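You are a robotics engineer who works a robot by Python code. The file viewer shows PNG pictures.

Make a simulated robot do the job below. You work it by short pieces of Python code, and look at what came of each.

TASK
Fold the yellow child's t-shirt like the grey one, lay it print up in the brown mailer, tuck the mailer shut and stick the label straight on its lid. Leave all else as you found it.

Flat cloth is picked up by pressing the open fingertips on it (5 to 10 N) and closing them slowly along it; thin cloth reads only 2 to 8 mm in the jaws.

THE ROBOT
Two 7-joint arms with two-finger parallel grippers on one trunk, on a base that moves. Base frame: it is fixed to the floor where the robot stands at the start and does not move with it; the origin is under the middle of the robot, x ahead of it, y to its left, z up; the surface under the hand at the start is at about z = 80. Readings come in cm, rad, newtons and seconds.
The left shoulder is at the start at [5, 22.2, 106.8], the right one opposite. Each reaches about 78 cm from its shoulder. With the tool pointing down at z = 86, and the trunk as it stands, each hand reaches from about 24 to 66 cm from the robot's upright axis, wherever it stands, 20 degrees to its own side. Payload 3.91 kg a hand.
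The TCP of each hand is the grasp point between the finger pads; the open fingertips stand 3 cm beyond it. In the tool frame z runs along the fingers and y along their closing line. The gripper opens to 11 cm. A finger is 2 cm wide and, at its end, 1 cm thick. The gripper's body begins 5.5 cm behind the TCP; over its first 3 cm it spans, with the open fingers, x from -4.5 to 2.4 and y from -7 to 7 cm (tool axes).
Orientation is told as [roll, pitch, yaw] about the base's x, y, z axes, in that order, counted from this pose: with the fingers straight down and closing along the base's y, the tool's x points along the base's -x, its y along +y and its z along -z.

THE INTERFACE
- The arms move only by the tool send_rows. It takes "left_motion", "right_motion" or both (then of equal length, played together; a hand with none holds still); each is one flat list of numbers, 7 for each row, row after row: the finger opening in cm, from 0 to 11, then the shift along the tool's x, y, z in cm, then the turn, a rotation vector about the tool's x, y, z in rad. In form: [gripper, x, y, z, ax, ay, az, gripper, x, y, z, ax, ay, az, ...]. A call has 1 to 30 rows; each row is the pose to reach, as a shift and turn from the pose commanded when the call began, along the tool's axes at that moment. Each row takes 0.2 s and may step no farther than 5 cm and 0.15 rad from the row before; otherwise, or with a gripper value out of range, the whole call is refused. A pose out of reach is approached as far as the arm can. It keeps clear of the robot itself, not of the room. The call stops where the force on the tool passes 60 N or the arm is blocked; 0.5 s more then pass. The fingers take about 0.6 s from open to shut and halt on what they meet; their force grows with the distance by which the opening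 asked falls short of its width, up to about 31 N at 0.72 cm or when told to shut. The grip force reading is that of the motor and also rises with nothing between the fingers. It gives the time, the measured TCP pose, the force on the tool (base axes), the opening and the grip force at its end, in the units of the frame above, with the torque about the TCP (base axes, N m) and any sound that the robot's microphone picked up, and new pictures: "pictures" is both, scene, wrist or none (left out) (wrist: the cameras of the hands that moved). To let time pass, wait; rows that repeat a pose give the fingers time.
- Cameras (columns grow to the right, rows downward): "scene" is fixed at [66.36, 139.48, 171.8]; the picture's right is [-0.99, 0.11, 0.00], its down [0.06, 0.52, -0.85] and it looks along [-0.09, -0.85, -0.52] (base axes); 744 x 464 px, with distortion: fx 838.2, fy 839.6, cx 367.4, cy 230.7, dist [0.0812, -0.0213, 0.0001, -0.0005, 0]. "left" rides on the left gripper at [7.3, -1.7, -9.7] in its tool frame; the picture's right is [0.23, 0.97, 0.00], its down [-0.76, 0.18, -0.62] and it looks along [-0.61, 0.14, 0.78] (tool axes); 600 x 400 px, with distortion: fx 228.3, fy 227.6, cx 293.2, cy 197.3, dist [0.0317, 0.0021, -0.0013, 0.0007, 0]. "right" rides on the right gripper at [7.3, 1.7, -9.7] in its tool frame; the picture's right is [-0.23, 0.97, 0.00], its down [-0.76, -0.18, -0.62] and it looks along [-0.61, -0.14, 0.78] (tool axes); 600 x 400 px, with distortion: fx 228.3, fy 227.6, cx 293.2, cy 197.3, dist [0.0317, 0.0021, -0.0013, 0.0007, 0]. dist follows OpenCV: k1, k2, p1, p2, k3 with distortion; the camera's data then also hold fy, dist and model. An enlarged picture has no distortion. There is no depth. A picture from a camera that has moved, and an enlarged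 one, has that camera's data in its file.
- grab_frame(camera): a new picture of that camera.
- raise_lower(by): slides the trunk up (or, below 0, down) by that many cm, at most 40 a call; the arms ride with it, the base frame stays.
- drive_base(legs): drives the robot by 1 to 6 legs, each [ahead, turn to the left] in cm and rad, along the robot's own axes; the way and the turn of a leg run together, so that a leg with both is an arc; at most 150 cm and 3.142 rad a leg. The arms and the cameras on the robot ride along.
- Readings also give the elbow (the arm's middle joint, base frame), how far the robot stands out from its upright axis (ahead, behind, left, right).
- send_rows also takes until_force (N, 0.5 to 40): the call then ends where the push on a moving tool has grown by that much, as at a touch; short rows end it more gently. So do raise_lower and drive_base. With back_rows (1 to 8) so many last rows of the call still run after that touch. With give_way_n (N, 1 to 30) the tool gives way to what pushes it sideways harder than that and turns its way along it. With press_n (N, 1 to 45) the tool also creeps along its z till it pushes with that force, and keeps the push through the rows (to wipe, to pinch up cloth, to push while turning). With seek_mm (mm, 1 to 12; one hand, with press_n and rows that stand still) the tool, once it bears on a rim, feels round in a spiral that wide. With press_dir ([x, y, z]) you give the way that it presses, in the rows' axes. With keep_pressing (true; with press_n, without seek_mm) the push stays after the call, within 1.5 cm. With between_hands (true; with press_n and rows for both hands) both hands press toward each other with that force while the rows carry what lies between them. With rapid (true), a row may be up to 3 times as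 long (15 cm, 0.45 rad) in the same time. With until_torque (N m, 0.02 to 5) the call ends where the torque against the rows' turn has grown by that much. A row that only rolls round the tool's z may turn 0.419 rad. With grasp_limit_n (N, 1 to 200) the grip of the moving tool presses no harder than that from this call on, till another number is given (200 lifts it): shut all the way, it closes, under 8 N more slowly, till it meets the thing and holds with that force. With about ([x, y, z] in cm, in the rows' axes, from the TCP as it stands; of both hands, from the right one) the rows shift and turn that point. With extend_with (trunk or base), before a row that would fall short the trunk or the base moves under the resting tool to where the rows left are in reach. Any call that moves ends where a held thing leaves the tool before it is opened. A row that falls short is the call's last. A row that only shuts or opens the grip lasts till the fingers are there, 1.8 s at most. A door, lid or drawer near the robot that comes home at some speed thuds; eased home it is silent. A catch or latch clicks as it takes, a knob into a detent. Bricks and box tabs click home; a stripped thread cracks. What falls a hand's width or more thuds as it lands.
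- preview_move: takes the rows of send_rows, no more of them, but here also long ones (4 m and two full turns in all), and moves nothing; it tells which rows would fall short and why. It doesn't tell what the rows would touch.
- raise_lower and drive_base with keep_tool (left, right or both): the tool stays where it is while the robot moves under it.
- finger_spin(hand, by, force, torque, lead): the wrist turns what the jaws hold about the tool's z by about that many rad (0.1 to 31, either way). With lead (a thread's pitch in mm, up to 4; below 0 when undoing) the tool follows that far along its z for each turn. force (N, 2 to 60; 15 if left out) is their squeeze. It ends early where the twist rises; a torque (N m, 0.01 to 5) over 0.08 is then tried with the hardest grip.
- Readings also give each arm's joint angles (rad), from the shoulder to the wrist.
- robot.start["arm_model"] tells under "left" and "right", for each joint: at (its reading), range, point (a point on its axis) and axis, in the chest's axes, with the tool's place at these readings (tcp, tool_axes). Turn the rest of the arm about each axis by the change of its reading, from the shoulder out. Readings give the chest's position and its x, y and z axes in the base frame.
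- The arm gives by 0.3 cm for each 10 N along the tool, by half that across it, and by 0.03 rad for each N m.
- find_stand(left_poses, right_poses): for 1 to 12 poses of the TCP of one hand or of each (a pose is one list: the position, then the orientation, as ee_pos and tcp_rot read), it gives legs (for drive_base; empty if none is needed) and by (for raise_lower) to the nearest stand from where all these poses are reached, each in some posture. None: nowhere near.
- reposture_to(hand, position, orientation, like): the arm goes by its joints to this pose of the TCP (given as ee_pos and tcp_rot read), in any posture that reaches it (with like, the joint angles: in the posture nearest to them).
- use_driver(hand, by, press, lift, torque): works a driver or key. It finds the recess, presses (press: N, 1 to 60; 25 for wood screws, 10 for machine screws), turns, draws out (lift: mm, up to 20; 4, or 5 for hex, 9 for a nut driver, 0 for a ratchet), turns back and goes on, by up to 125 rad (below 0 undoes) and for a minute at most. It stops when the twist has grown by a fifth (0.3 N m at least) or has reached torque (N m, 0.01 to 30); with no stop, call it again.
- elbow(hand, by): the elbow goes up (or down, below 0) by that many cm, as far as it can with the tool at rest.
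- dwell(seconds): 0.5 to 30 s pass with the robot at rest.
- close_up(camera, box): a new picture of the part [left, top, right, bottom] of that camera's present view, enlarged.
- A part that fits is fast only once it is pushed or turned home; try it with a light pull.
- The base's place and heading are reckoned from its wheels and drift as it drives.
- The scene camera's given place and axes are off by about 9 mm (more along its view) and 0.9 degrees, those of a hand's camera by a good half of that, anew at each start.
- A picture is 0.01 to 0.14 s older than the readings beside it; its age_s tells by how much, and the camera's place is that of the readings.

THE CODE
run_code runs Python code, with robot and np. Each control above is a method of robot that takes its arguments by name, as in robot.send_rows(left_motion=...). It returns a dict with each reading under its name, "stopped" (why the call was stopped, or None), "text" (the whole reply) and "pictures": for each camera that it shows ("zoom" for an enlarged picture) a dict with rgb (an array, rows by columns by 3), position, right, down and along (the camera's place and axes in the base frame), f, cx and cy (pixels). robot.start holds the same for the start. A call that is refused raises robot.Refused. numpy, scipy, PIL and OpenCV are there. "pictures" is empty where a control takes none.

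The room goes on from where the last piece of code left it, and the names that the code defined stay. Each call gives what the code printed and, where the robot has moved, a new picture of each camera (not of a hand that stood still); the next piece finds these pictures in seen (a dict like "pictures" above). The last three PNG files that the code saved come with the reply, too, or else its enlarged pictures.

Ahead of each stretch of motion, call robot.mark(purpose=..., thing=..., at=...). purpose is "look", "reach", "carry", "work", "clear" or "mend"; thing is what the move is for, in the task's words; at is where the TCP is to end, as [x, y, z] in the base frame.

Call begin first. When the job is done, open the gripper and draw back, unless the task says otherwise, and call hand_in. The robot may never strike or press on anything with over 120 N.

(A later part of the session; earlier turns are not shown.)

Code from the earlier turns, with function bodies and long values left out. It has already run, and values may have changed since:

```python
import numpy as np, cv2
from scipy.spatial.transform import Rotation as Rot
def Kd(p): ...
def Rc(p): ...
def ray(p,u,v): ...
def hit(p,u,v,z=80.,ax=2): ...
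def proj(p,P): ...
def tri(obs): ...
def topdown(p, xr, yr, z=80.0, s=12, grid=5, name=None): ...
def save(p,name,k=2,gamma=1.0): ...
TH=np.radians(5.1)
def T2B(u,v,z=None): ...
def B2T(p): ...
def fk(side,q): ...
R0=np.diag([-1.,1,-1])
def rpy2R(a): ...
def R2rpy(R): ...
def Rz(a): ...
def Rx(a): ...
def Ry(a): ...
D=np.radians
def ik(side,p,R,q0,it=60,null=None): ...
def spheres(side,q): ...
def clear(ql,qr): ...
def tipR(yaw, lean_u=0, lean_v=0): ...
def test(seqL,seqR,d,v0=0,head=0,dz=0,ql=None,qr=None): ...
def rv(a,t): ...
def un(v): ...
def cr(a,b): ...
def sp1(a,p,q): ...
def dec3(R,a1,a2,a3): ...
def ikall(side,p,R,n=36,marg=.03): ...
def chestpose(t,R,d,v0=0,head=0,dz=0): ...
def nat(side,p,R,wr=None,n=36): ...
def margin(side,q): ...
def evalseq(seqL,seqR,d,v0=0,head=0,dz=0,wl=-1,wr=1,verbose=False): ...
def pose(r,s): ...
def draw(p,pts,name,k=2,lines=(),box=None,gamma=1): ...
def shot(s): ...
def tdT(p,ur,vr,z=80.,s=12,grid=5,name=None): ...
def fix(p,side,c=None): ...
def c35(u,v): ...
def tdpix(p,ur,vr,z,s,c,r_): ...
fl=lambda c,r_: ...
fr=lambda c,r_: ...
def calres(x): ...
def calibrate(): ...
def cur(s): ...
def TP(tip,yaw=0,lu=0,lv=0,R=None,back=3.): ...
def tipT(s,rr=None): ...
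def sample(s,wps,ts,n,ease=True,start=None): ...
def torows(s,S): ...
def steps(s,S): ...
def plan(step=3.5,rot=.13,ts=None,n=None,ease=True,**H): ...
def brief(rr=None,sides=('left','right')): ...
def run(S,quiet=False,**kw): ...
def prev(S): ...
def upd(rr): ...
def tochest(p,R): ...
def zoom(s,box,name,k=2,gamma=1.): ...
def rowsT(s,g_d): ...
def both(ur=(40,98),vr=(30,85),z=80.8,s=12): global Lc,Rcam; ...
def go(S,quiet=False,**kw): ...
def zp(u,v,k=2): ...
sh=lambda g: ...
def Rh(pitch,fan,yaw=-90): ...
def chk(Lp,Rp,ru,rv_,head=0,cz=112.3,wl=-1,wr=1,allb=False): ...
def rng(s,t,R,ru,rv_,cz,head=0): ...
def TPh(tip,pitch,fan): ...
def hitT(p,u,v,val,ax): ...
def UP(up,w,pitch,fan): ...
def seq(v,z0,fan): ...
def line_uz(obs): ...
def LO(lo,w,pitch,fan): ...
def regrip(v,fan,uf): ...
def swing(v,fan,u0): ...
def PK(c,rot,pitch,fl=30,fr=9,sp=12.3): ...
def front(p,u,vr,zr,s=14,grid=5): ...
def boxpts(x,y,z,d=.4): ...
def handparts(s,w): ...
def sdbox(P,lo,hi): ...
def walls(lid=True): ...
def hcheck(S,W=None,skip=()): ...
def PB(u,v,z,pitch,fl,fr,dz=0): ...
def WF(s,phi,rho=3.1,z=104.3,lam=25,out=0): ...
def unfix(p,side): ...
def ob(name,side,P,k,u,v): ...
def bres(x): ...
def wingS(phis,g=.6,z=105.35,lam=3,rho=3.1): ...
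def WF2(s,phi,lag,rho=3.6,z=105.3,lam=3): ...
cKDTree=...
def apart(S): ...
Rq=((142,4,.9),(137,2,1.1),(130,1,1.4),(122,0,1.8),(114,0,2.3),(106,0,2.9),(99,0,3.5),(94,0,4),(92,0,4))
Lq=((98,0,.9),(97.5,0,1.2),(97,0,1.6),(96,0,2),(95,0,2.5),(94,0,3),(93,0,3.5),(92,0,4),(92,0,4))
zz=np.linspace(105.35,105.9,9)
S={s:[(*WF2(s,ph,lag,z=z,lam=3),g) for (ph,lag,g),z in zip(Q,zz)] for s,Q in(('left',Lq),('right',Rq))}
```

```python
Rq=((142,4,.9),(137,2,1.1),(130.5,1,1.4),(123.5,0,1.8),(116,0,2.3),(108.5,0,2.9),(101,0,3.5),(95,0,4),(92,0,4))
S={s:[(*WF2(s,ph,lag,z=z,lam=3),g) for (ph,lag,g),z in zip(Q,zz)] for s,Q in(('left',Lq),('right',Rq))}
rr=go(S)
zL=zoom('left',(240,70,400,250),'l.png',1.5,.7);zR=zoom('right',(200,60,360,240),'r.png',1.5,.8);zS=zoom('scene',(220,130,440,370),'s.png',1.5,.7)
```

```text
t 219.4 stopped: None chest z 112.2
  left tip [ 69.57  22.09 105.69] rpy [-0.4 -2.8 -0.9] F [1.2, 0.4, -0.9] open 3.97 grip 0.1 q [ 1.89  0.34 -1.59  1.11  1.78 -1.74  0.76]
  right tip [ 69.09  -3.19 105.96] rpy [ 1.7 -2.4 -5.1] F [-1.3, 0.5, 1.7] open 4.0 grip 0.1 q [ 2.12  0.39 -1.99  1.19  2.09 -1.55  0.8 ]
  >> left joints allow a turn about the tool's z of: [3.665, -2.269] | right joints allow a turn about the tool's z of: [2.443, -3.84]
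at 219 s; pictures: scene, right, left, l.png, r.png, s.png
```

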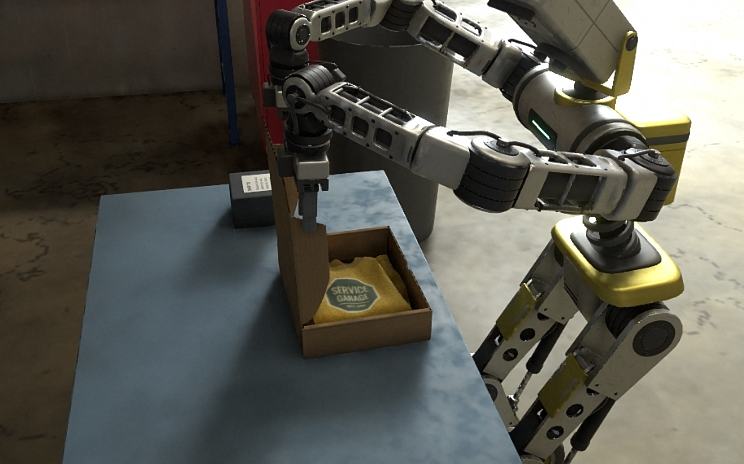

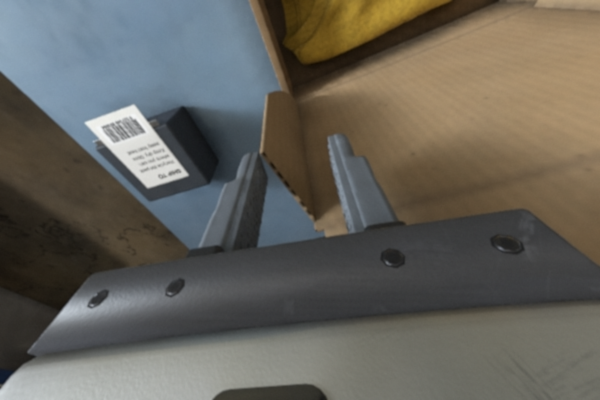

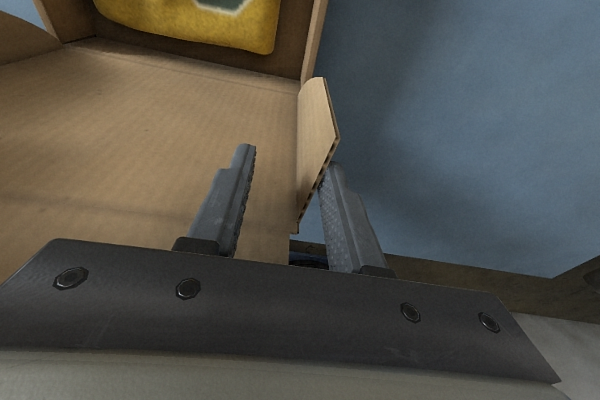

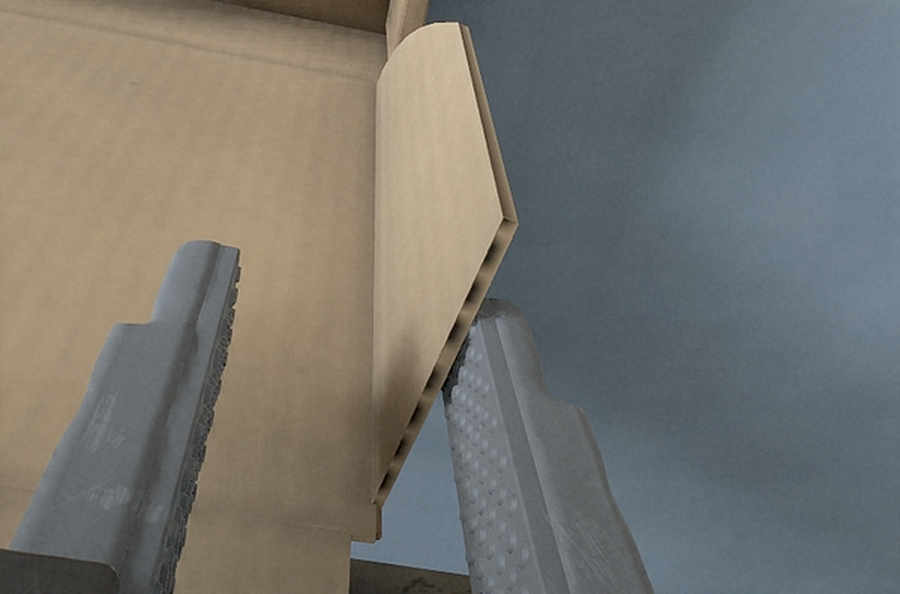

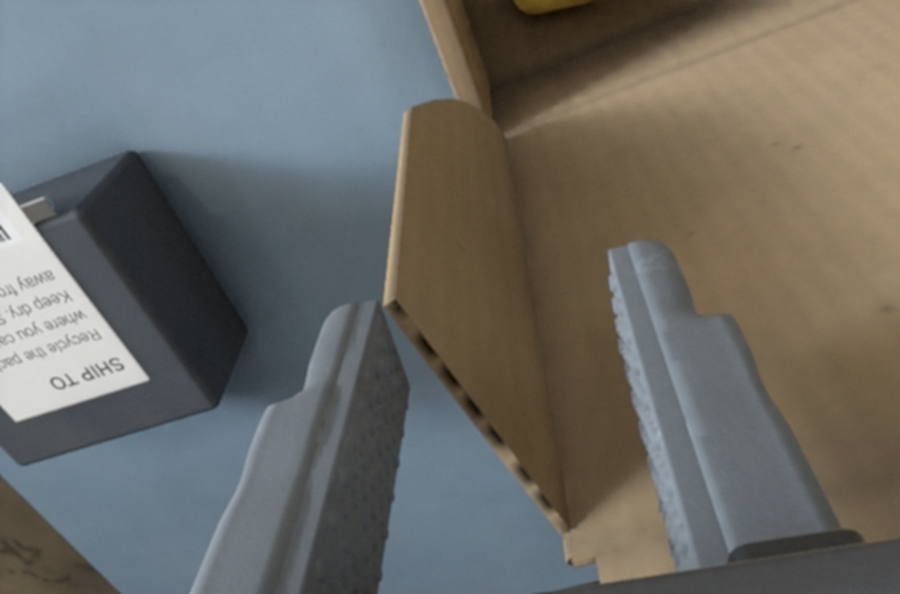

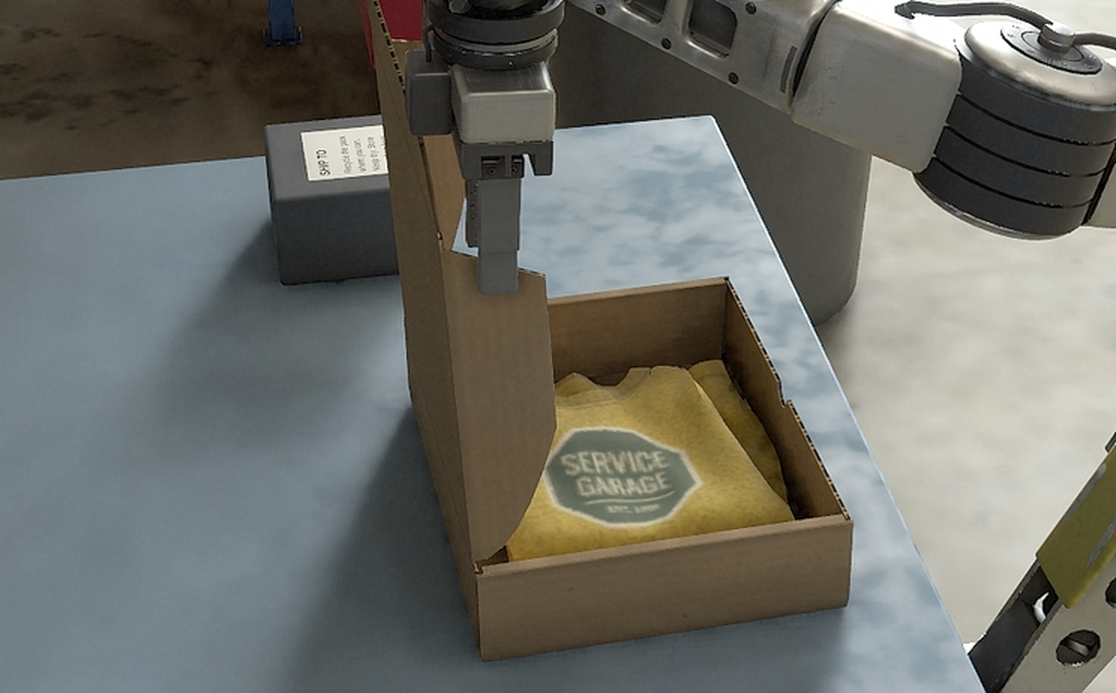

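```python
fL,fR,fS=fix(zL,'left'),fix(zR,'right'),fix(zS,'scene')
aL=hitT(fL,*zp(376,503,1.5),107.9,2);bL=hitT(fL,*zp(511,221,1.5),105.9,2)
aR=hitT(fR,*zp(566,532,1.5),107.9,2);bR=hitT(fR,*zp(390,302,1.5),105.9,2)
yaw=-np.degrees(np.arctan2(aL[0]-aR[0],aL[1]-aR[1]));print('crease',aL.round(2),aR.round(2),'yaw',yaw)
print('L',np.degrees(np.arctan2(aL[0]-bL[0],bL[1]-aL[1]))-yaw,'R',np.degrees(np.arctan2(aR[0]-bR[0],aR[1]-bR[1]))+yaw)
for nm,px in(('FL',(851,519)),('FR',(728,277)),('BL',(478,575))): print(nm,hitT(fS,*zp(*px,1.5),86.45,2).round(2))
for nm,px in(('FLb',(847,605)),('BLb',(481,659))): print(nm,hitT(fS,*zp(*px,1.5),80.1,2).round(2))
```

```text
crease [ 72.   23.1 107.9] [ 72.86  -3.18 107.9 ] yaw 1.8786553619781667
L 75.18197247236618 R 71.3165122406309
FL [49.02 23.61 86.45]
FR [49.78 -5.45 86.45]
BL [70.99 24.64 86.45]
FLb [48.99 23.48 80.1 ]
BLb [71.   24.17 80.1 ]
at 219 s; pictures: none, as the robot has not moved
```

```python
BF={'c':np.array([71.9,10.1,86.5]),'b':2.0,'hw':13.25,'L':22.05}
def Bw(x,y,z): return BF['c']+Rz(D(BF['b']))@np.array([x,y,z],float)   # box frame: origin middle of the hinge
def lidM(th): return Rz(D(BF['b']))@Ry(-D(90-th))                         # columns: outward normal, v, along the lid
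def Lw(th,n,y,s): return BF['c']+lidM(th)@np.array([n,y,s],float)
def FF(psi,y=5.,rho=1.9,lag=0,fan=0,th=88.5+3,out=0):
    "left fork on the tuck flap"
    C=Lw(th,0,y,BF['L']);M=lidM(th)@Ry(-D(psi));R=lidM(th)@Ry(-D(psi+lag))@Rx(-D(fan))@Rz(D(-90))@R0
    return C+M@np.array([0,0,rho])-out*R[:,2],R
def WS(s,th,dl,w=3.2,phi=96,ss=17.3,lean=0,extra=0,flip=False):
    "jaws straddle the wing's crease: one finger's edge on the wing, the other's on the back of the lid"
    sg=1 if s=='left' else -1;hw=BF['hw']
    P2=np.array([-w*np.sin(D(phi)),sg*(hw+.15+w*np.cos(D(phi))),ss]);c=np.array([np.cos(D(dl)),-sg*np.sin(D(dl)),0])
    op=(.15-P2[0])/c[0];x=np.array([np.sin(D(dl)),sg*np.cos(D(dl)),0]);t=P2+c*op/2+x*1.0
    R=Rz(D(-sg*(90+dl)+(180 if flip else 0)))@R0
    return BF['c']+lidM(th)@t,lidM(th)@R,op+extra
def ck(Lp,Rp,wl=-1,wr=-1,cz=112.3): chk(Lp,Rp,15.3,10.0,0.8,cz,wl,wr)
rest=(np.array([69,-6,112.]),tipR(-30,-10,0))
for psi,fan in((8,0),(40,5),(70,10),(100,10),(122,10),(122,25)):
    t,R=FF(psi,fan=fan);print('flap',psi,fan,t.round(1));ck((t,R),rest,wl=None)
for dl,fl in((35,(False,True)),(35,(False,False))):
  for th in(90,60,40,22):
    a=WS('left',th,dl,flip=fl[0]);b=WS('right',th,dl,flip=fl[1]);print('straddle',dl,fl,th,a[0].round(1),round(a[2],1));ck(a[:2],b[:2],None,None)
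print(robot.start['arm_model']['left'])
```

```text
flap 8 0 [ 72.1  15.1 110.4]
   l n24 m0.39 q[ 2.1 -0.  -2.1  0.7  2.2 -1.6 -0.9] el[31. 20. 15.] wr[54.  4. 20.] | r n10 m0.46 q[ 2.3  0.4 -2.1  1.3  2.1 -1.5  1.2] el[ 26. -33.  18.] wr[ 50. -17.  21.] clear 10.2
flap 40 5 [ 71.1  15.1 110. ]
   l n30 m0.75 q[ 2.1  0.4 -1.8  1.6  1.5 -1.3 -0.3] el[29. 32. 14.] wr[42.  6. 15.] | r n10 m0.46 q[ 2.3  0.4 -2.1  1.3  2.1 -1.5  1.2] el[ 26. -33.  18.] wr[ 50. -17.  21.] clear 11.0
flap 70 10 [ 70.5  15.1 109.2]
   l n28 m0.46 q[ 1.3  0.5 -1.1  2.1  0.4 -1.5 -0.4] el[32. 34. -6.] wr[35.  8.  5.] | r n10 m0.46 q[ 2.3  0.4 -2.1  1.3  2.1 -1.5  1.2] el[ 26. -33.  18.] wr[ 50. -17.  21.] clear 13.0
flap 100 10 [ 70.4  15.1 108.3]
   l n26 m0.43 q[ 0.4  0.1 -0.6  2.1 -0.5 -0.9 -1. ] el[ 19.  23. -26.] wr[34.  8. -7.] | r n10 m0.46 q[ 2.3  0.4 -2.1  1.3  2.1 -1.5  1.2] el[ 26. -33.  18.] wr[ 50. -17.  21.] clear 15.9
flap 122 10 [ 70.7  15.1 107.6]
   l n26 m0.65 q[ 0.5  0.3 -0.8  1.9 -1.3 -0.7 -0.1] el[ 20.  29. -25.] wr[ 37.   8. -16.] | r n10 m0.46 q[ 2.3  0.4 -2.1  1.3  2.1 -1.5  1.2] el[ 26. -33.  18.] wr[ 50. -17.  21.] clear 18.7
flap 122 25 [ 70.7  15.1 107.6]
   l n24 m0.61 q[ 0.4  0.4 -0.7  1.9 -1.3 -0.3 -0.1] el[ 19.  32. -25.] wr[ 38.  13. -15.] | r n10 m0.46 q[ 2.3  0.4 -2.1  1.3  2.1 -1.5  1.2] el[ 26. -33.  18.] wr[ 50. -17.  21.] clear 19.0
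straddle 35 (False, True) 90 [ 70.5  22.8 103.8] 4.1
   l n20 m0.45 q[ 2.1  0.3 -2.   1.   2.1 -1.6 -1.5] el[31. 28. 13.] wr[55. 12. 13.] | r n22 m0.46 q[ 2.1  0.3 -2.1  1.   2.2 -1.5  1.5] el[ 31. -28.  13.] wr[ 56. -13.  13.] clear 11.5
straddle 35 (False, True) 60 [ 62.   22.5 101. ] 4.1
   l n24 m0.45 q[ 1.9  0.7 -1.6  2.1  1.3 -1.5 -0.8] el[28. 39.  7.] wr[36. 12.  8.] | r n22 m0.45 q[ 2.   0.7 -1.7  2.1  1.4 -1.4  2.3] el[ 27. -41.   9.] wr[ 36. -14.   8.] clear 11.5
straddle 35 (False, True) 40 [57.6 22.3 96.9] 4.1
   l n20 m0.05 q[ 2.2  0.5 -2.2  2.5  0.8 -1.3 -0. ] el[27. 35. 15.] wr[26. 11. -1.] | r n24 m0.03 q[ 1.9  0.8 -2.   2.5  0.7 -1.4  2.8] el[ 26. -42.   7.] wr[ 26. -14.  -1.] clear 11.5
straddle 35 (False, True) 22 [55.1 22.2 92.1] 4.1
   left none | right none 
straddle 35 (False, False) 90 [ 70.5  22.8 103.8] 4.1
   l n20 m0.45 q[ 2.1  0.3 -2.   1.   2.1 -1.6 -1.5] el[31. 28. 13.] wr[55. 12. 13.] | r n22 m0.46 q[ 2.1  0.3 -2.1  1.   2.2 -1.5 -1.6] el[ 31. -28.  13.] wr[ 56. -13.  13.] clear 12.0
straddle 35 (False, False) 60 [ 62.   22.5 101. ] 4.1
   l n24 m0.45 q[ 1.9  0.7 -1.6  2.1  1.3 -1.5 -0.8] el[28. 39.  7.] wr[36. 12.  8.] | r n22 m0.45 q[ 2.   0.7 -1.7  2.1  1.4 -1.4 -0.9] el[ 27. -41.   9.] wr[ 36. -14.   8.] clear 12.0
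straddle 35 (False, False) 40 [57.6 22.3 96.9] 4.1
   l n20 m0.05 q[ 2.2  0.5 -2.2  2.5  0.8 -1.3 -0. ] el[27. 35. 15.] wr[26. 11. -1.] | r n24 m0.03 q[ 1.9  0.8 -2.   2.5  0.7 -1.4 -0.4] el[ 26. -42.   7.] wr[ 26. -14.  -1.] clear 12.0
straddle 35 (False, False) 22 [55.1 22.2 92.1] 4.1
   left none | right none 
{'at': [-0.43703, 2.25933, 0.57369, 1.91428, 2.16299, -1.39888, 0.63513], 'range': [[-1.15192, 2.96706], [-0.40143, 2.56563], [-2.56563, 2.56563], [0.03491, 2.51327], [-2.86234, 2.86234], [-2.00713, 2.00713], [-3.00197, 3.00197]], 'point': [[5.0, 15.78, 0.0], [5.0, 22.22, 0.0], [7.4, 29.12, 5.14], [14.88, 44.52, 17.18], [23.33, 40.35, 16.7], [38.86, 28.9, 13.35], [38.86, 28.9, 7.85]], 'axis': [[0.0, -1.0, 0.0], [0.906, 0.0, -0.4233], [-0.269, -0.7722, -0.5756], [0.2172, 0.5336, -0.8173], [-0.793, 0.5848, 0.171], [-0.5936, -0.8048, -0.0003], [-0.0002, -0.0002, 1.0]], 'slides': [False, False, False, False, False, False, False], 'tcp': [38.86, 28.9, -5.65], 'tool_axes': [[-1.0, 0.0004, -0.0002], [0.0004, 1.0, 0.0002], [0.0002, 0.0002, -1.0]]}
at 219 s; pictures: none, as the robot has not moved
```

```python
def WS(s,th,gam,dl=42,w=3.1,phi=96,ss=17.5,extra=0,flip=False,off=(0,0,0)):
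    "jaws straddle the wing's crease: one fingertip's corner on the wing, the other's on the back of the lid"
    sg=1 if s=='left' else -1;hw=BF['hw']
    P2=np.array([-w*np.sin(D(phi)),sg*(hw+.15+w*np.cos(D(phi))),ss]);c=np.array([np.cos(D(dl)),-sg*np.sin(D(dl)),0])
    op=(.15-P2[0])/c[0];x=np.array([np.sin(D(dl)),sg*np.cos(D(dl)),0]);k=np.cross([0,0,1.],x);G=Rot.from_rotvec(k*D(gam)).as_matrix()
    t=P2+c*op/2+G@x*.9+np.array(off)*[1,sg,1];R=G@Rz(D(-sg*(90+dl)+(180 if flip else 0)))@R0
    return BF['c']+lidM(th)@t,lidM(th)@R,op+extra
def Pz(a): return TP(a[0],R=a[1])
for fl in((False,False),(True,True)):
  for th,gam in((91,0),(75,5),(60,18),(40,42),(22,58)):
    a=WS('left',th,gam,flip=fl[0]);b=WS('right',th,gam,flip=fl[1]);print('straddle',fl,th,a[0].round(1),round(a[2],1),a[1][:,2].round(2));ck(a[:2],b[:2],None,None)
```

```text
straddle (False, False) 91 [ 70.9  22.4 104. ] 4.4 [-0.02 -0.   -1.  ]
   l n20 m0.42 q[ 2.   0.2 -2.   0.9  2.2 -1.6 -1.7] el[32. 27. 13.] wr[56. 12. 14.] | r n22 m0.43 q[ 2.1  0.2 -2.1  0.9  2.2 -1.6 -1.8] el[ 32. -27.  13.] wr[ 57. -13.  14.] clear 10.5
straddle (False, False) 75 [ 66.1  22.2 103.1] 4.4 [ 0.2  -0.06 -0.98]
   l n22 m0.63 q[ 2.1  0.5 -1.9  1.6  1.9 -1.3 -1.3] el[28. 35. 13.] wr[47. 13. 12.] | r n24 m0.62 q[ 2.1  0.6 -1.9  1.6  1.9 -1.4 -1.4] el[ 28. -37.  12.] wr[ 47. -15.  12.] clear 11.9
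straddle (False, False) 60 [ 62.1  22.  101. ] 4.4 [ 0.3  -0.22 -0.93]
   l n26 m0.60 q[ 1.7  0.8 -1.5  1.9  1.6 -1.4 -1.2] el[27. 42.  4.] wr[40. 16.  9.] | r n26 m0.62 q[ 2.   0.8 -1.8  1.9  1.7 -1.2 -1.3] el[ 25. -43.   8.] wr[ 41. -18.   9.] clear 15.4
straddle (False, False) 40 [57.9 21.7 96.6] 4.4 [ 0.3  -0.49 -0.82]
   l n20 m0.36 q[ 0.9  0.8 -0.6  2.1  1.3 -1.5 -1.5] el[ 23.  42. -13.] wr[36. 22.  2.] | r n18 m0.41 q[ 2.   1.1 -1.9  2.1  1.8 -0.8 -1.6] el[ 20. -47.   6.] wr[ 37. -24.   2.] clear 21.0
straddle (False, False) 22 [55.5 21.5 91.7] 4.4 [ 0.3  -0.62 -0.72]
   l n14 m0.29 q[ 0.7  1.  -0.8  2.2  1.4 -1.1 -1.7] el[ 17.  47. -12.] wr[34. 25. -5.] | r n14 m0.34 q[ 1.9  1.2 -2.2  2.2  1.8 -0.5 -2. ] el[ 18. -49.   4.] wr[ 35. -27.  -5.] clear 22.2
straddle (True, True) 91 [ 70.9  22.4 104. ] 4.4 [-0.02 -0.   -1.  ]
   l n20 m0.42 q[ 2.   0.2 -2.   0.9  2.2 -1.6  1.5] el[32. 27. 13.] wr[56. 12. 14.] | r n22 m0.43 q[ 2.1  0.2 -2.1  0.9  2.2 -1.6  1.4] el[ 32. -27.  13.] wr[ 57. -13.  14.] clear 7.8
straddle (True, True) 75 [ 66.1  22.2 103.1] 4.4 [ 0.2  -0.06 -0.98]
   l n22 m0.63 q[ 2.1  0.5 -1.9  1.6  1.9 -1.3  1.8] el[28. 35. 13.] wr[47. 13. 12.] | r n24 m0.62 q[ 2.1  0.6 -1.9  1.6  1.9 -1.4  1.7] el[ 28. -37.  12.] wr[ 47. -15.  12.] clear 9.6
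straddle (True, True) 60 [ 62.1  22.  101. ] 4.4 [ 0.3  -0.22 -0.93]
   l n26 m0.60 q[ 1.7  0.8 -1.5  1.9  1.6 -1.4  2. ] el[27. 42.  4.] wr[40. 16.  9.] | r n26 m0.62 q[ 2.   0.8 -1.8  1.9  1.7 -1.2  1.8] el[ 25. -43.   8.] wr[ 41. -18.   9.] clear 14.5
straddle (True, True) 40 [57.9 21.7 96.6] 4.4 [ 0.3  -0.49 -0.82]
   l n20 m0.36 q[ 0.9  0.8 -0.6  2.1  1.3 -1.5  1.7] el[ 23.  42. -13.] wr[36. 22.  2.] | r n18 m0.41 q[ 2.   1.1 -1.9  2.1  1.8 -0.8  1.6] el[ 20. -47.   6.] wr[ 37. -24.   2.] clear 22.1
straddle (True, True) 22 [55.5 21.5 91.7] 4.4 [ 0.3  -0.62 -0.72]
   l n14 m0.29 q[ 0.7  1.  -0.8  2.2  1.4 -1.1  1.4] el[ 17.  47. -12.] wr[34. 25. -5.] | r n14 m0.34 q[ 1.9  1.2 -2.2  2.2  1.8 -0.5  1.2] el[ 18. -49.   4.] wr[ 35. -27.  -5.] clear 22.2
at 219 s; pictures: none, as the robot has not moved
```

```python
def hcheckB(S,th,psi,phi=(75,71),show=3):
    "hand points against the mailer's parts at the given lid, flap and wing angles (th may be a list per row)"
    hw=BF['hw'];L=BF['L']
    for s in S:
        best={}
        for i,(p,R,g) in enumerate(S[s]):
            t_=th[i] if np.ndim(th) else th;ps=psi[i] if np.ndim(psi) else psi
            for n,P in handparts(s,max(g,.4)).items():
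                Q=(P@R.T+p)@Rz(TH)-BF['c'];Qb=Q@Rz(D(BF['b']));Ql=Q@lidM(t_);Qf=(Ql-[0,0,L])@Ry(-D(ps))
                parts={'panel':(Ql,(-.15,-hw,0),(.15,hw,L)),'flap':(Qf,(-.15,-hw+.4,0),(.15,hw-.4,5)),
                 'front':(Qb,(-22.45,-14.4,-6.4),(-22.1,14.4,0)),'back':(Qb,(-.2,-14.4,-6.4),(.15,14.4,0)),'lwall':(Qb,(-22.4,13.5,-6.4),(0,14.4,0)),'rwall':(Qb,(-22.4,-14.4,-6.4),(0,-13.5,0)),'table':(Qb,(-29.5,-48,-9),(36,96,-6.4))}
                for k,sg,ph in(('lwing',1,phi[0]),('rwing',-1,phi[1])):
                    W=(Ql-[0,sg*hw,0])@Rz(D(sg*ph));W[:,1]*=sg;W[:,2]+=np.clip(W[:,1],0,5.2)*.385;parts[k]=(W,(-.15,0,5),(.15,5.2,21.4))
                for k,(X,lo,hi) in parts.items():
                    d=sdbox(X,lo,hi).min()
                    if d<best.get((n,k),(9e9,))[0]: best[(n,k)]=(round(float(d),1),i)
        print(s,sorted([(v,k) for k,v in best.items() if v[0]<show]))
tF,RF=FF(0,lag=10)
Lw_=[(TP((69.3,21.8,109.5),-8,-3,0),3.6),(TP((69.3,18.5,114.6),-55,-8,0),3.4),(TP(tF+[-.3,0,4.4],R=RF),3.4)]
a=WS('right',91,0)
Rw_=[(TP((68.8,-4,109.8),5,-3,0),4),(TP((68.6,-7,112.3),70,-4,0),4.6),(TP((70.6,-8,112.5),R=Ry(-D(4))@a[1]),5.6)]
S=plan(left=Lw_,right=Rw_,ts=[.25,.65,1],rot=.145)
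hcheckB(S,91,0);print(len(S['left']),min(apart(S)));g=prev(S)
```

```text
left [((-0.1, 2), ('fingers', 'lwing')), ((0.2, 14), ('fingers', 'flap')), ((1.1, 0), ('body', 'flap')), ((1.2, 0), ('fingers', 'panel'))]
right [((0.2, 0), ('fingers', 'rwing')), ((1.5, 0), ('body', 'flap')), ((1.9, 29), ('fingers', 'flap')), ((2.1, 0), ('fingers', 'panel'))]
30 10.9
30 rows: every row is in reach
at 219 s; pictures: scene
```

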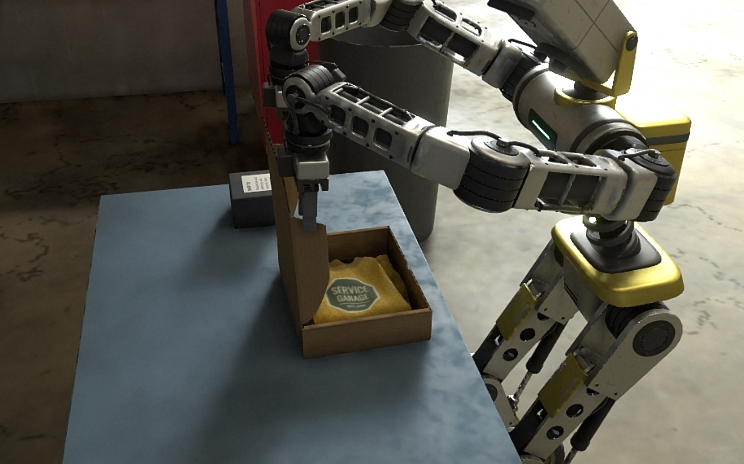

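```python
Lw_=[(TP((69.1,22.7,109.3),0,-3,0),3.9),(TP((68.3,19.5,114.8),-48,-8,0),3.4),(TP(tF+[-.3,0,4.4],R=RF),3.4)]
Rw_=[(TP((68.8,-4.2,109.6),8,-3,0),4.1),(TP((68.6,-7,112.3),80,-4,0),4.6),(TP((70.6,-8,112.5),R=Ry(-D(4))@a[1]),5.6)]
S=plan(left=Lw_,right=Rw_,ts=[.24,.63,1],rot=.147)
hcheckB(S,91,0);print(len(S['left']))
robot.mark(purpose='reach',thing='tuck flap of the mailer lid',at=[float(x) for x in TP(tF,R=RF)[0]])
rr=go(S)
pS,pL,pR=shot('scene'),shot('left'),shot('right')
zS=zoom('scene',(220,130,440,370),'s.png',1.5,.7);save(pL,'l.png',2,.8);save(pR,'r.png',2,.8)
```

```text
left [((-0.0, 0), ('fingers', 'lwing')), ((1.0, 0), ('body', 'flap')), ((1.2, 0), ('fingers', 'panel')), ((1.2, 15), ('fingers', 'flap'))]
right [((0.2, 0), ('fingers', 'rwing')), ((1.4, 0), ('body', 'flap')), ((1.9, 32), ('fingers', 'flap')), ((2.2, 0), ('fingers', 'panel'))]
33
t 226.9 stopped: None chest z 112.17
  left tip [ 72.08  15.15 114.77] rpy [  8.8  -0.2 -88. ] F [2.2, -0.3, 0.7] open 3.39 grip 0.1 q [ 2.01 -0.02 -1.49  0.6   1.68 -1.85 -0.9 ]
  right tip [ 70.58  -7.95 112.48] rpy [ -2.3   2.3 133.7] F [-1.8, -1.5, 2.6] open 5.6 grip 0.0 q [ 2.07  0.4  -1.72  0.96  1.89 -1.83 -1.75]
  >> left joints allow a turn about the tool's z of: [2.094, -3.84] | right joints allow a turn about the tool's z of: [4.887, -1.222]
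at 227 s; pictures: scene, right, left, s.png, l.png, r.png
```

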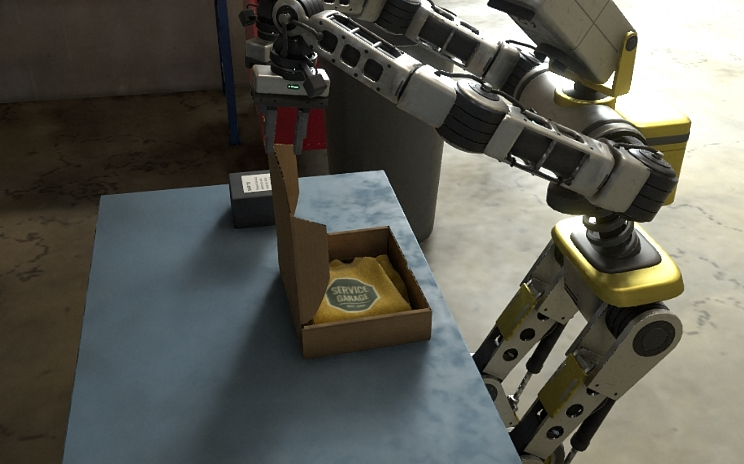

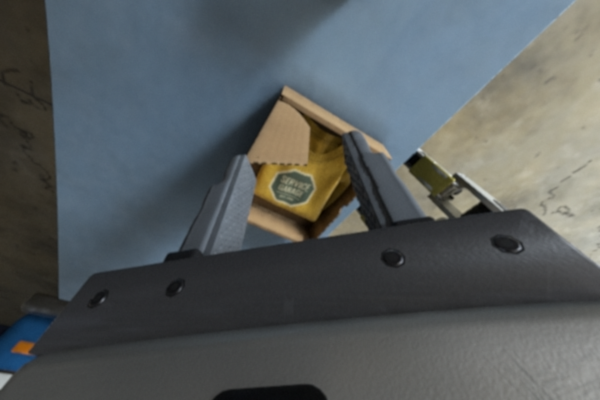

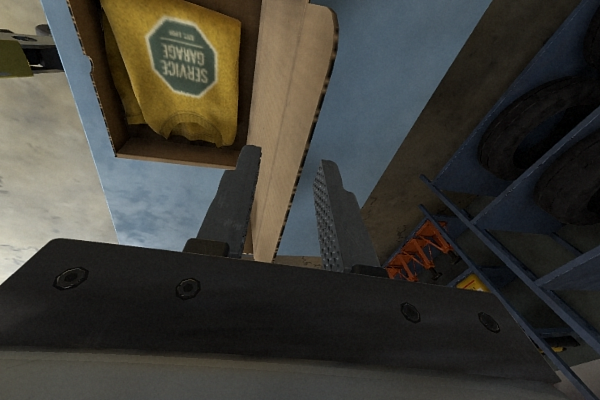

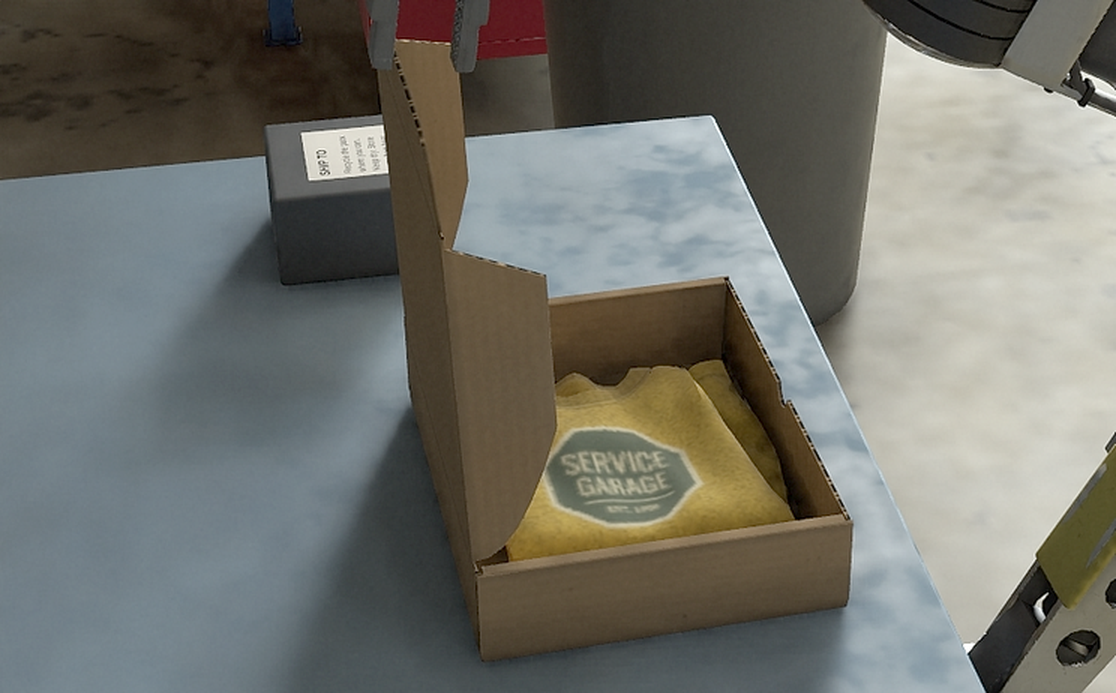

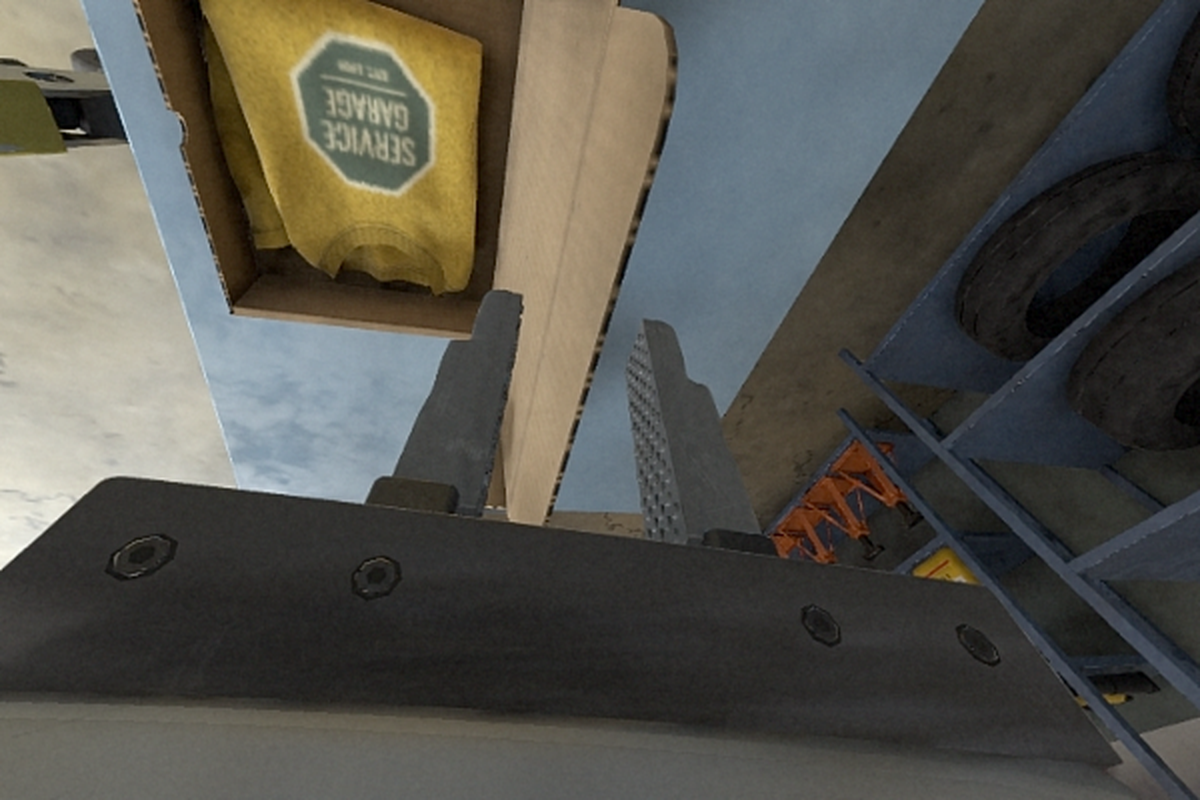

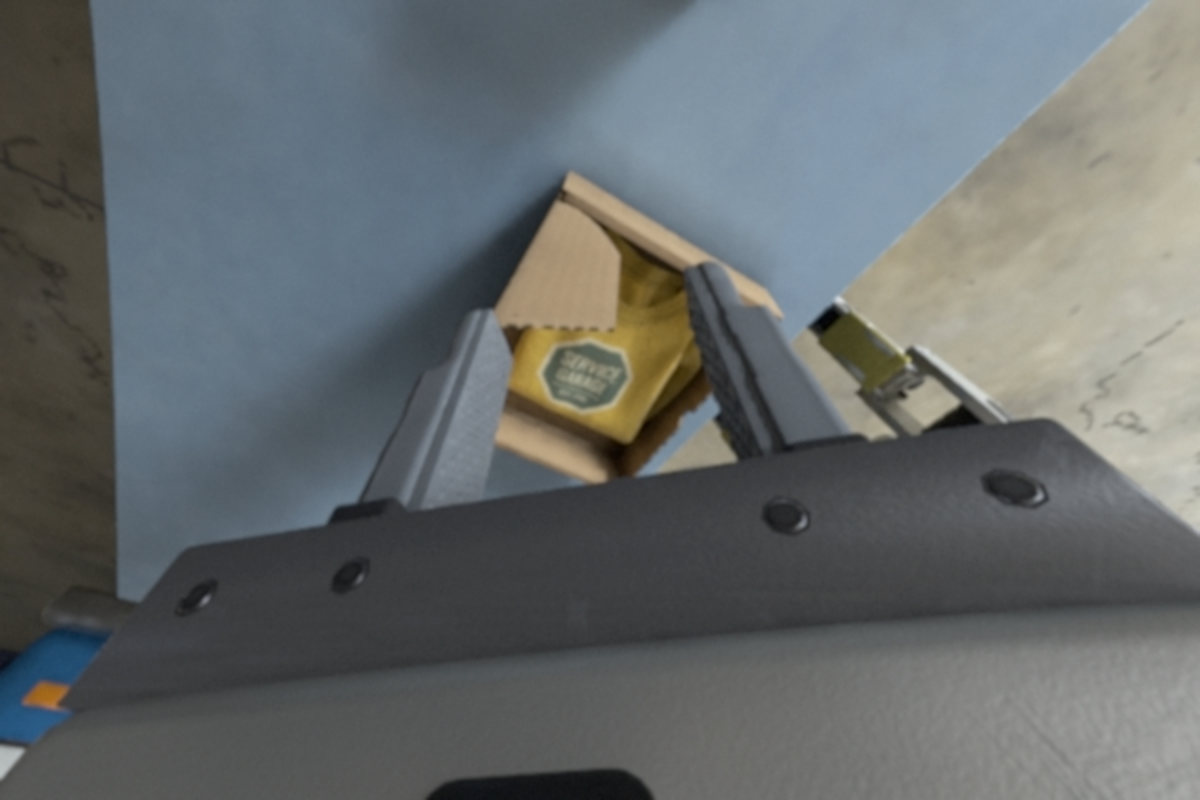

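```python
fL,fR,fS=fix(pL,'left'),fix(pR,'right'),fix(zS,'scene')
print('flap top',[hitT(fL,*zp(*q),113.4,2).round(2) for q in((660,140),(617,280),(550,515))])
print('flap crease',[hitT(fL,*zp(*q),108.55,2).round(2) for q in((613,15),(565,190),(536,330))])
print('FR',hitT(fL,*zp(229,314),86.45,2).round(2),'BR',hitT(fR,*zp(570,171),86.45,2).round(2))
def boxlines(th,psi,phi=(75,71)):
    hw=BF['hw'];L=BF['L'];T=lambda p:T2B(*p);o=[]
    c=[Bw(.15,14.45,0),Bw(-22.4,14.45,0),Bw(-22.4,-14.45,0),Bw(.15,-14.45,0)]
    o+=[(T(c[i]),T(c[(i+1)%4])) for i in range(4)]+[(T(p),T(p-[0,0,6.35])) for p in c]
    q=[Lw(th,0,hw,0),Lw(th,0,hw,L),Lw(th,0,-hw,L),Lw(th,0,-hw,0)];o+=[(T(q[i]),T(q[i+1])) for i in range(3)]
    f=lambda y,r:Lw(th,-r*np.sin(D(psi)),y,L+r*np.cos(D(psi)));o+=[(T(f(12.8,0)),T(f(11.5,4.9))),(T(f(11.5,4.9)),T(f(-11.5,4.9))),(T(f(-11.5,4.9)),T(f(-12.8,0)))]
    for sg,ph in((1,phi[0]),(-1,phi[1])):
        w=lambda r,s:Lw(th,-r*np.sin(D(ph)),sg*(hw+r*np.cos(D(ph))),s);P=[w(0,21.4),w(5.15,19.4),w(5.15,9.5),w(3.9,5.2),w(2.5,2.4),w(0,.3)];o+=[(T(P[i]),T(P[i+1])) for i in range(5)]
    return o
draw(fL,[],'l.png',2,boxlines(91.5,0),gamma=.8);draw(fR,[],'r.png',3,boxlines(91.5,0),box=(180,50,450,270),gamma=.8);draw(fS,[],'s.png',1.5,boxlines(91.5,0),gamma=.7)
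```

```text
flap top [array([ 73.31,  20.47, 113.4 ]), array([ 73.39,  16.51, 113.4 ]), array([ 73.9 ,   4.06, 113.4 ])]
flap crease [array([ 72.37,  22.55, 108.55]), array([ 72.08,  17.45, 108.55]), array([ 72.17,  11.29, 108.55])]
FR [49.71 -5.26 86.45] BR [72.42 -5.71 86.45]
at 227 s; pictures: l.png, r.png, s.png
```

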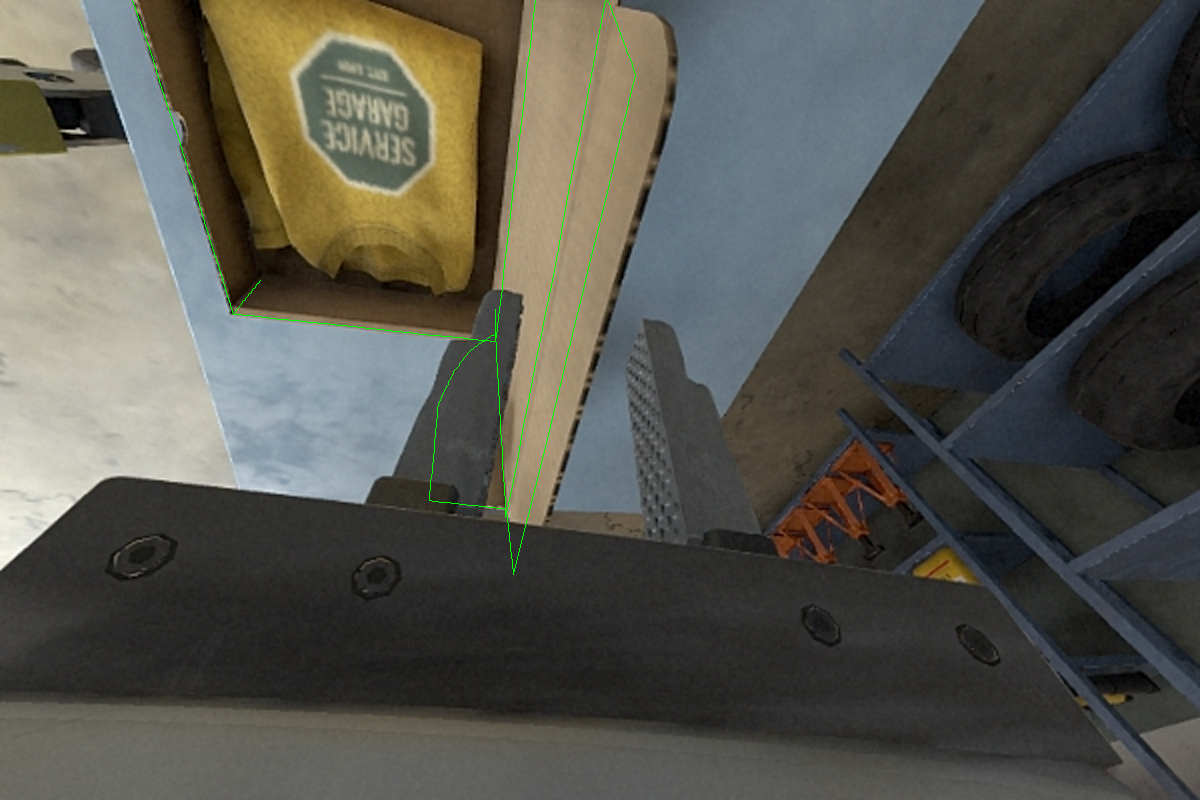

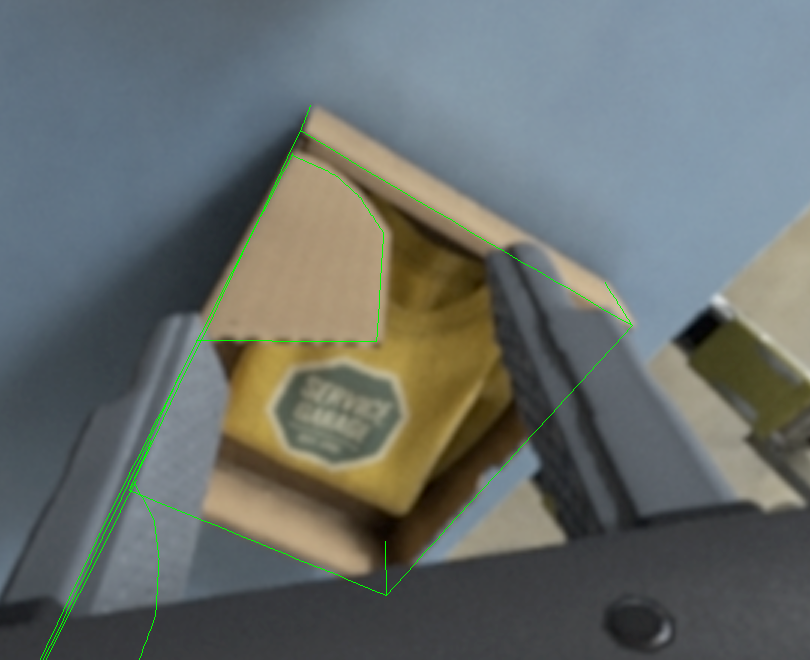

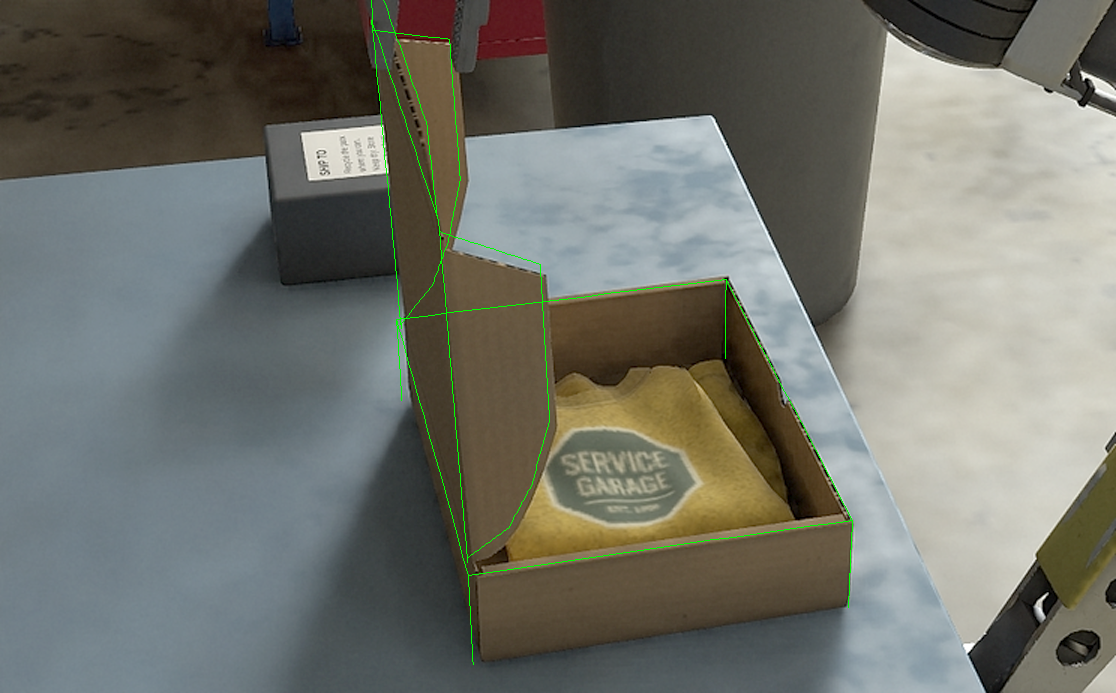

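```python
t0,R0f=FF(-8,lag=13)
S=plan(left=[(TP((72.85,15.1,113.6),R=FF(0,lag=8)[1]),3.6),(TP(t0,R=R0f),3.2)],ts=[.35,1],n=5)
hcheckB(S,91.5,-12)
robot.mark(purpose='reach',thing='tuck flap of the mailer lid',at=[float(x) for x in TP(t0,R=R0f)[0]])
rr=go(S,quiet=True)
seq=[(-4,10,0,1.4),(2,7,0,.35),(8,5,.5,.35),(15,4,1,.35),(23,4,2,.35),(31,4,3,.35),(39,4,4,.35),(47,4,5,.35),(55,4,6,.35),(63,4,7,.35),(70,4,8,.35),(75,4,8,.35)]
S={'left':[(*Pz(FF(ps,lag=lg,fan=0)),g) for ps,lg,f,g in seq]};print(steps('left',S['left']))
robot.mark(purpose='work',thing='tuck flap of the mailer lid',at=[float(x) for x in Pz(FF(118,lag=4))[0]])
rr=go(S,grasp_limit_n=14)
print(B2T(rr['left_elbow']) if 'left_elbow' in rr else [k for k in rr if 'elbow' in k])
zS=zoom('scene',(220,130,500,370),'s.png',1.5,.7)
```

```text
left [((0.4, 4), ('fingers', 'flap')), ((2.1, 4), ('fingers', 'panel'))]
(np.float64(0.6832179966410684), 0.13962634015954653)
t 231.1 stopped: stopped in row 12 (left hand): the held thing left the tool; the commanded pose is now the measured one chest z 112.19
  left tip [ 70.5   14.99 109.17] rpy [ 73.7  -0.3 -88.1] F [0.7, -3.4, 5.1] open 1.22 grip 5.0 q [ 1.97  0.38 -1.87  2.02  0.56 -1.48  0.27]
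  >> left joints allow a turn about the tool's z of: [2.967, -4.363] | stopped in row 12 (left hand): the held thing left the tool; the commanded pose is now the measured one
[ 46.12118167  42.05658927 122.7       ]
at 232 s; pictures: scene, left, s.png
```

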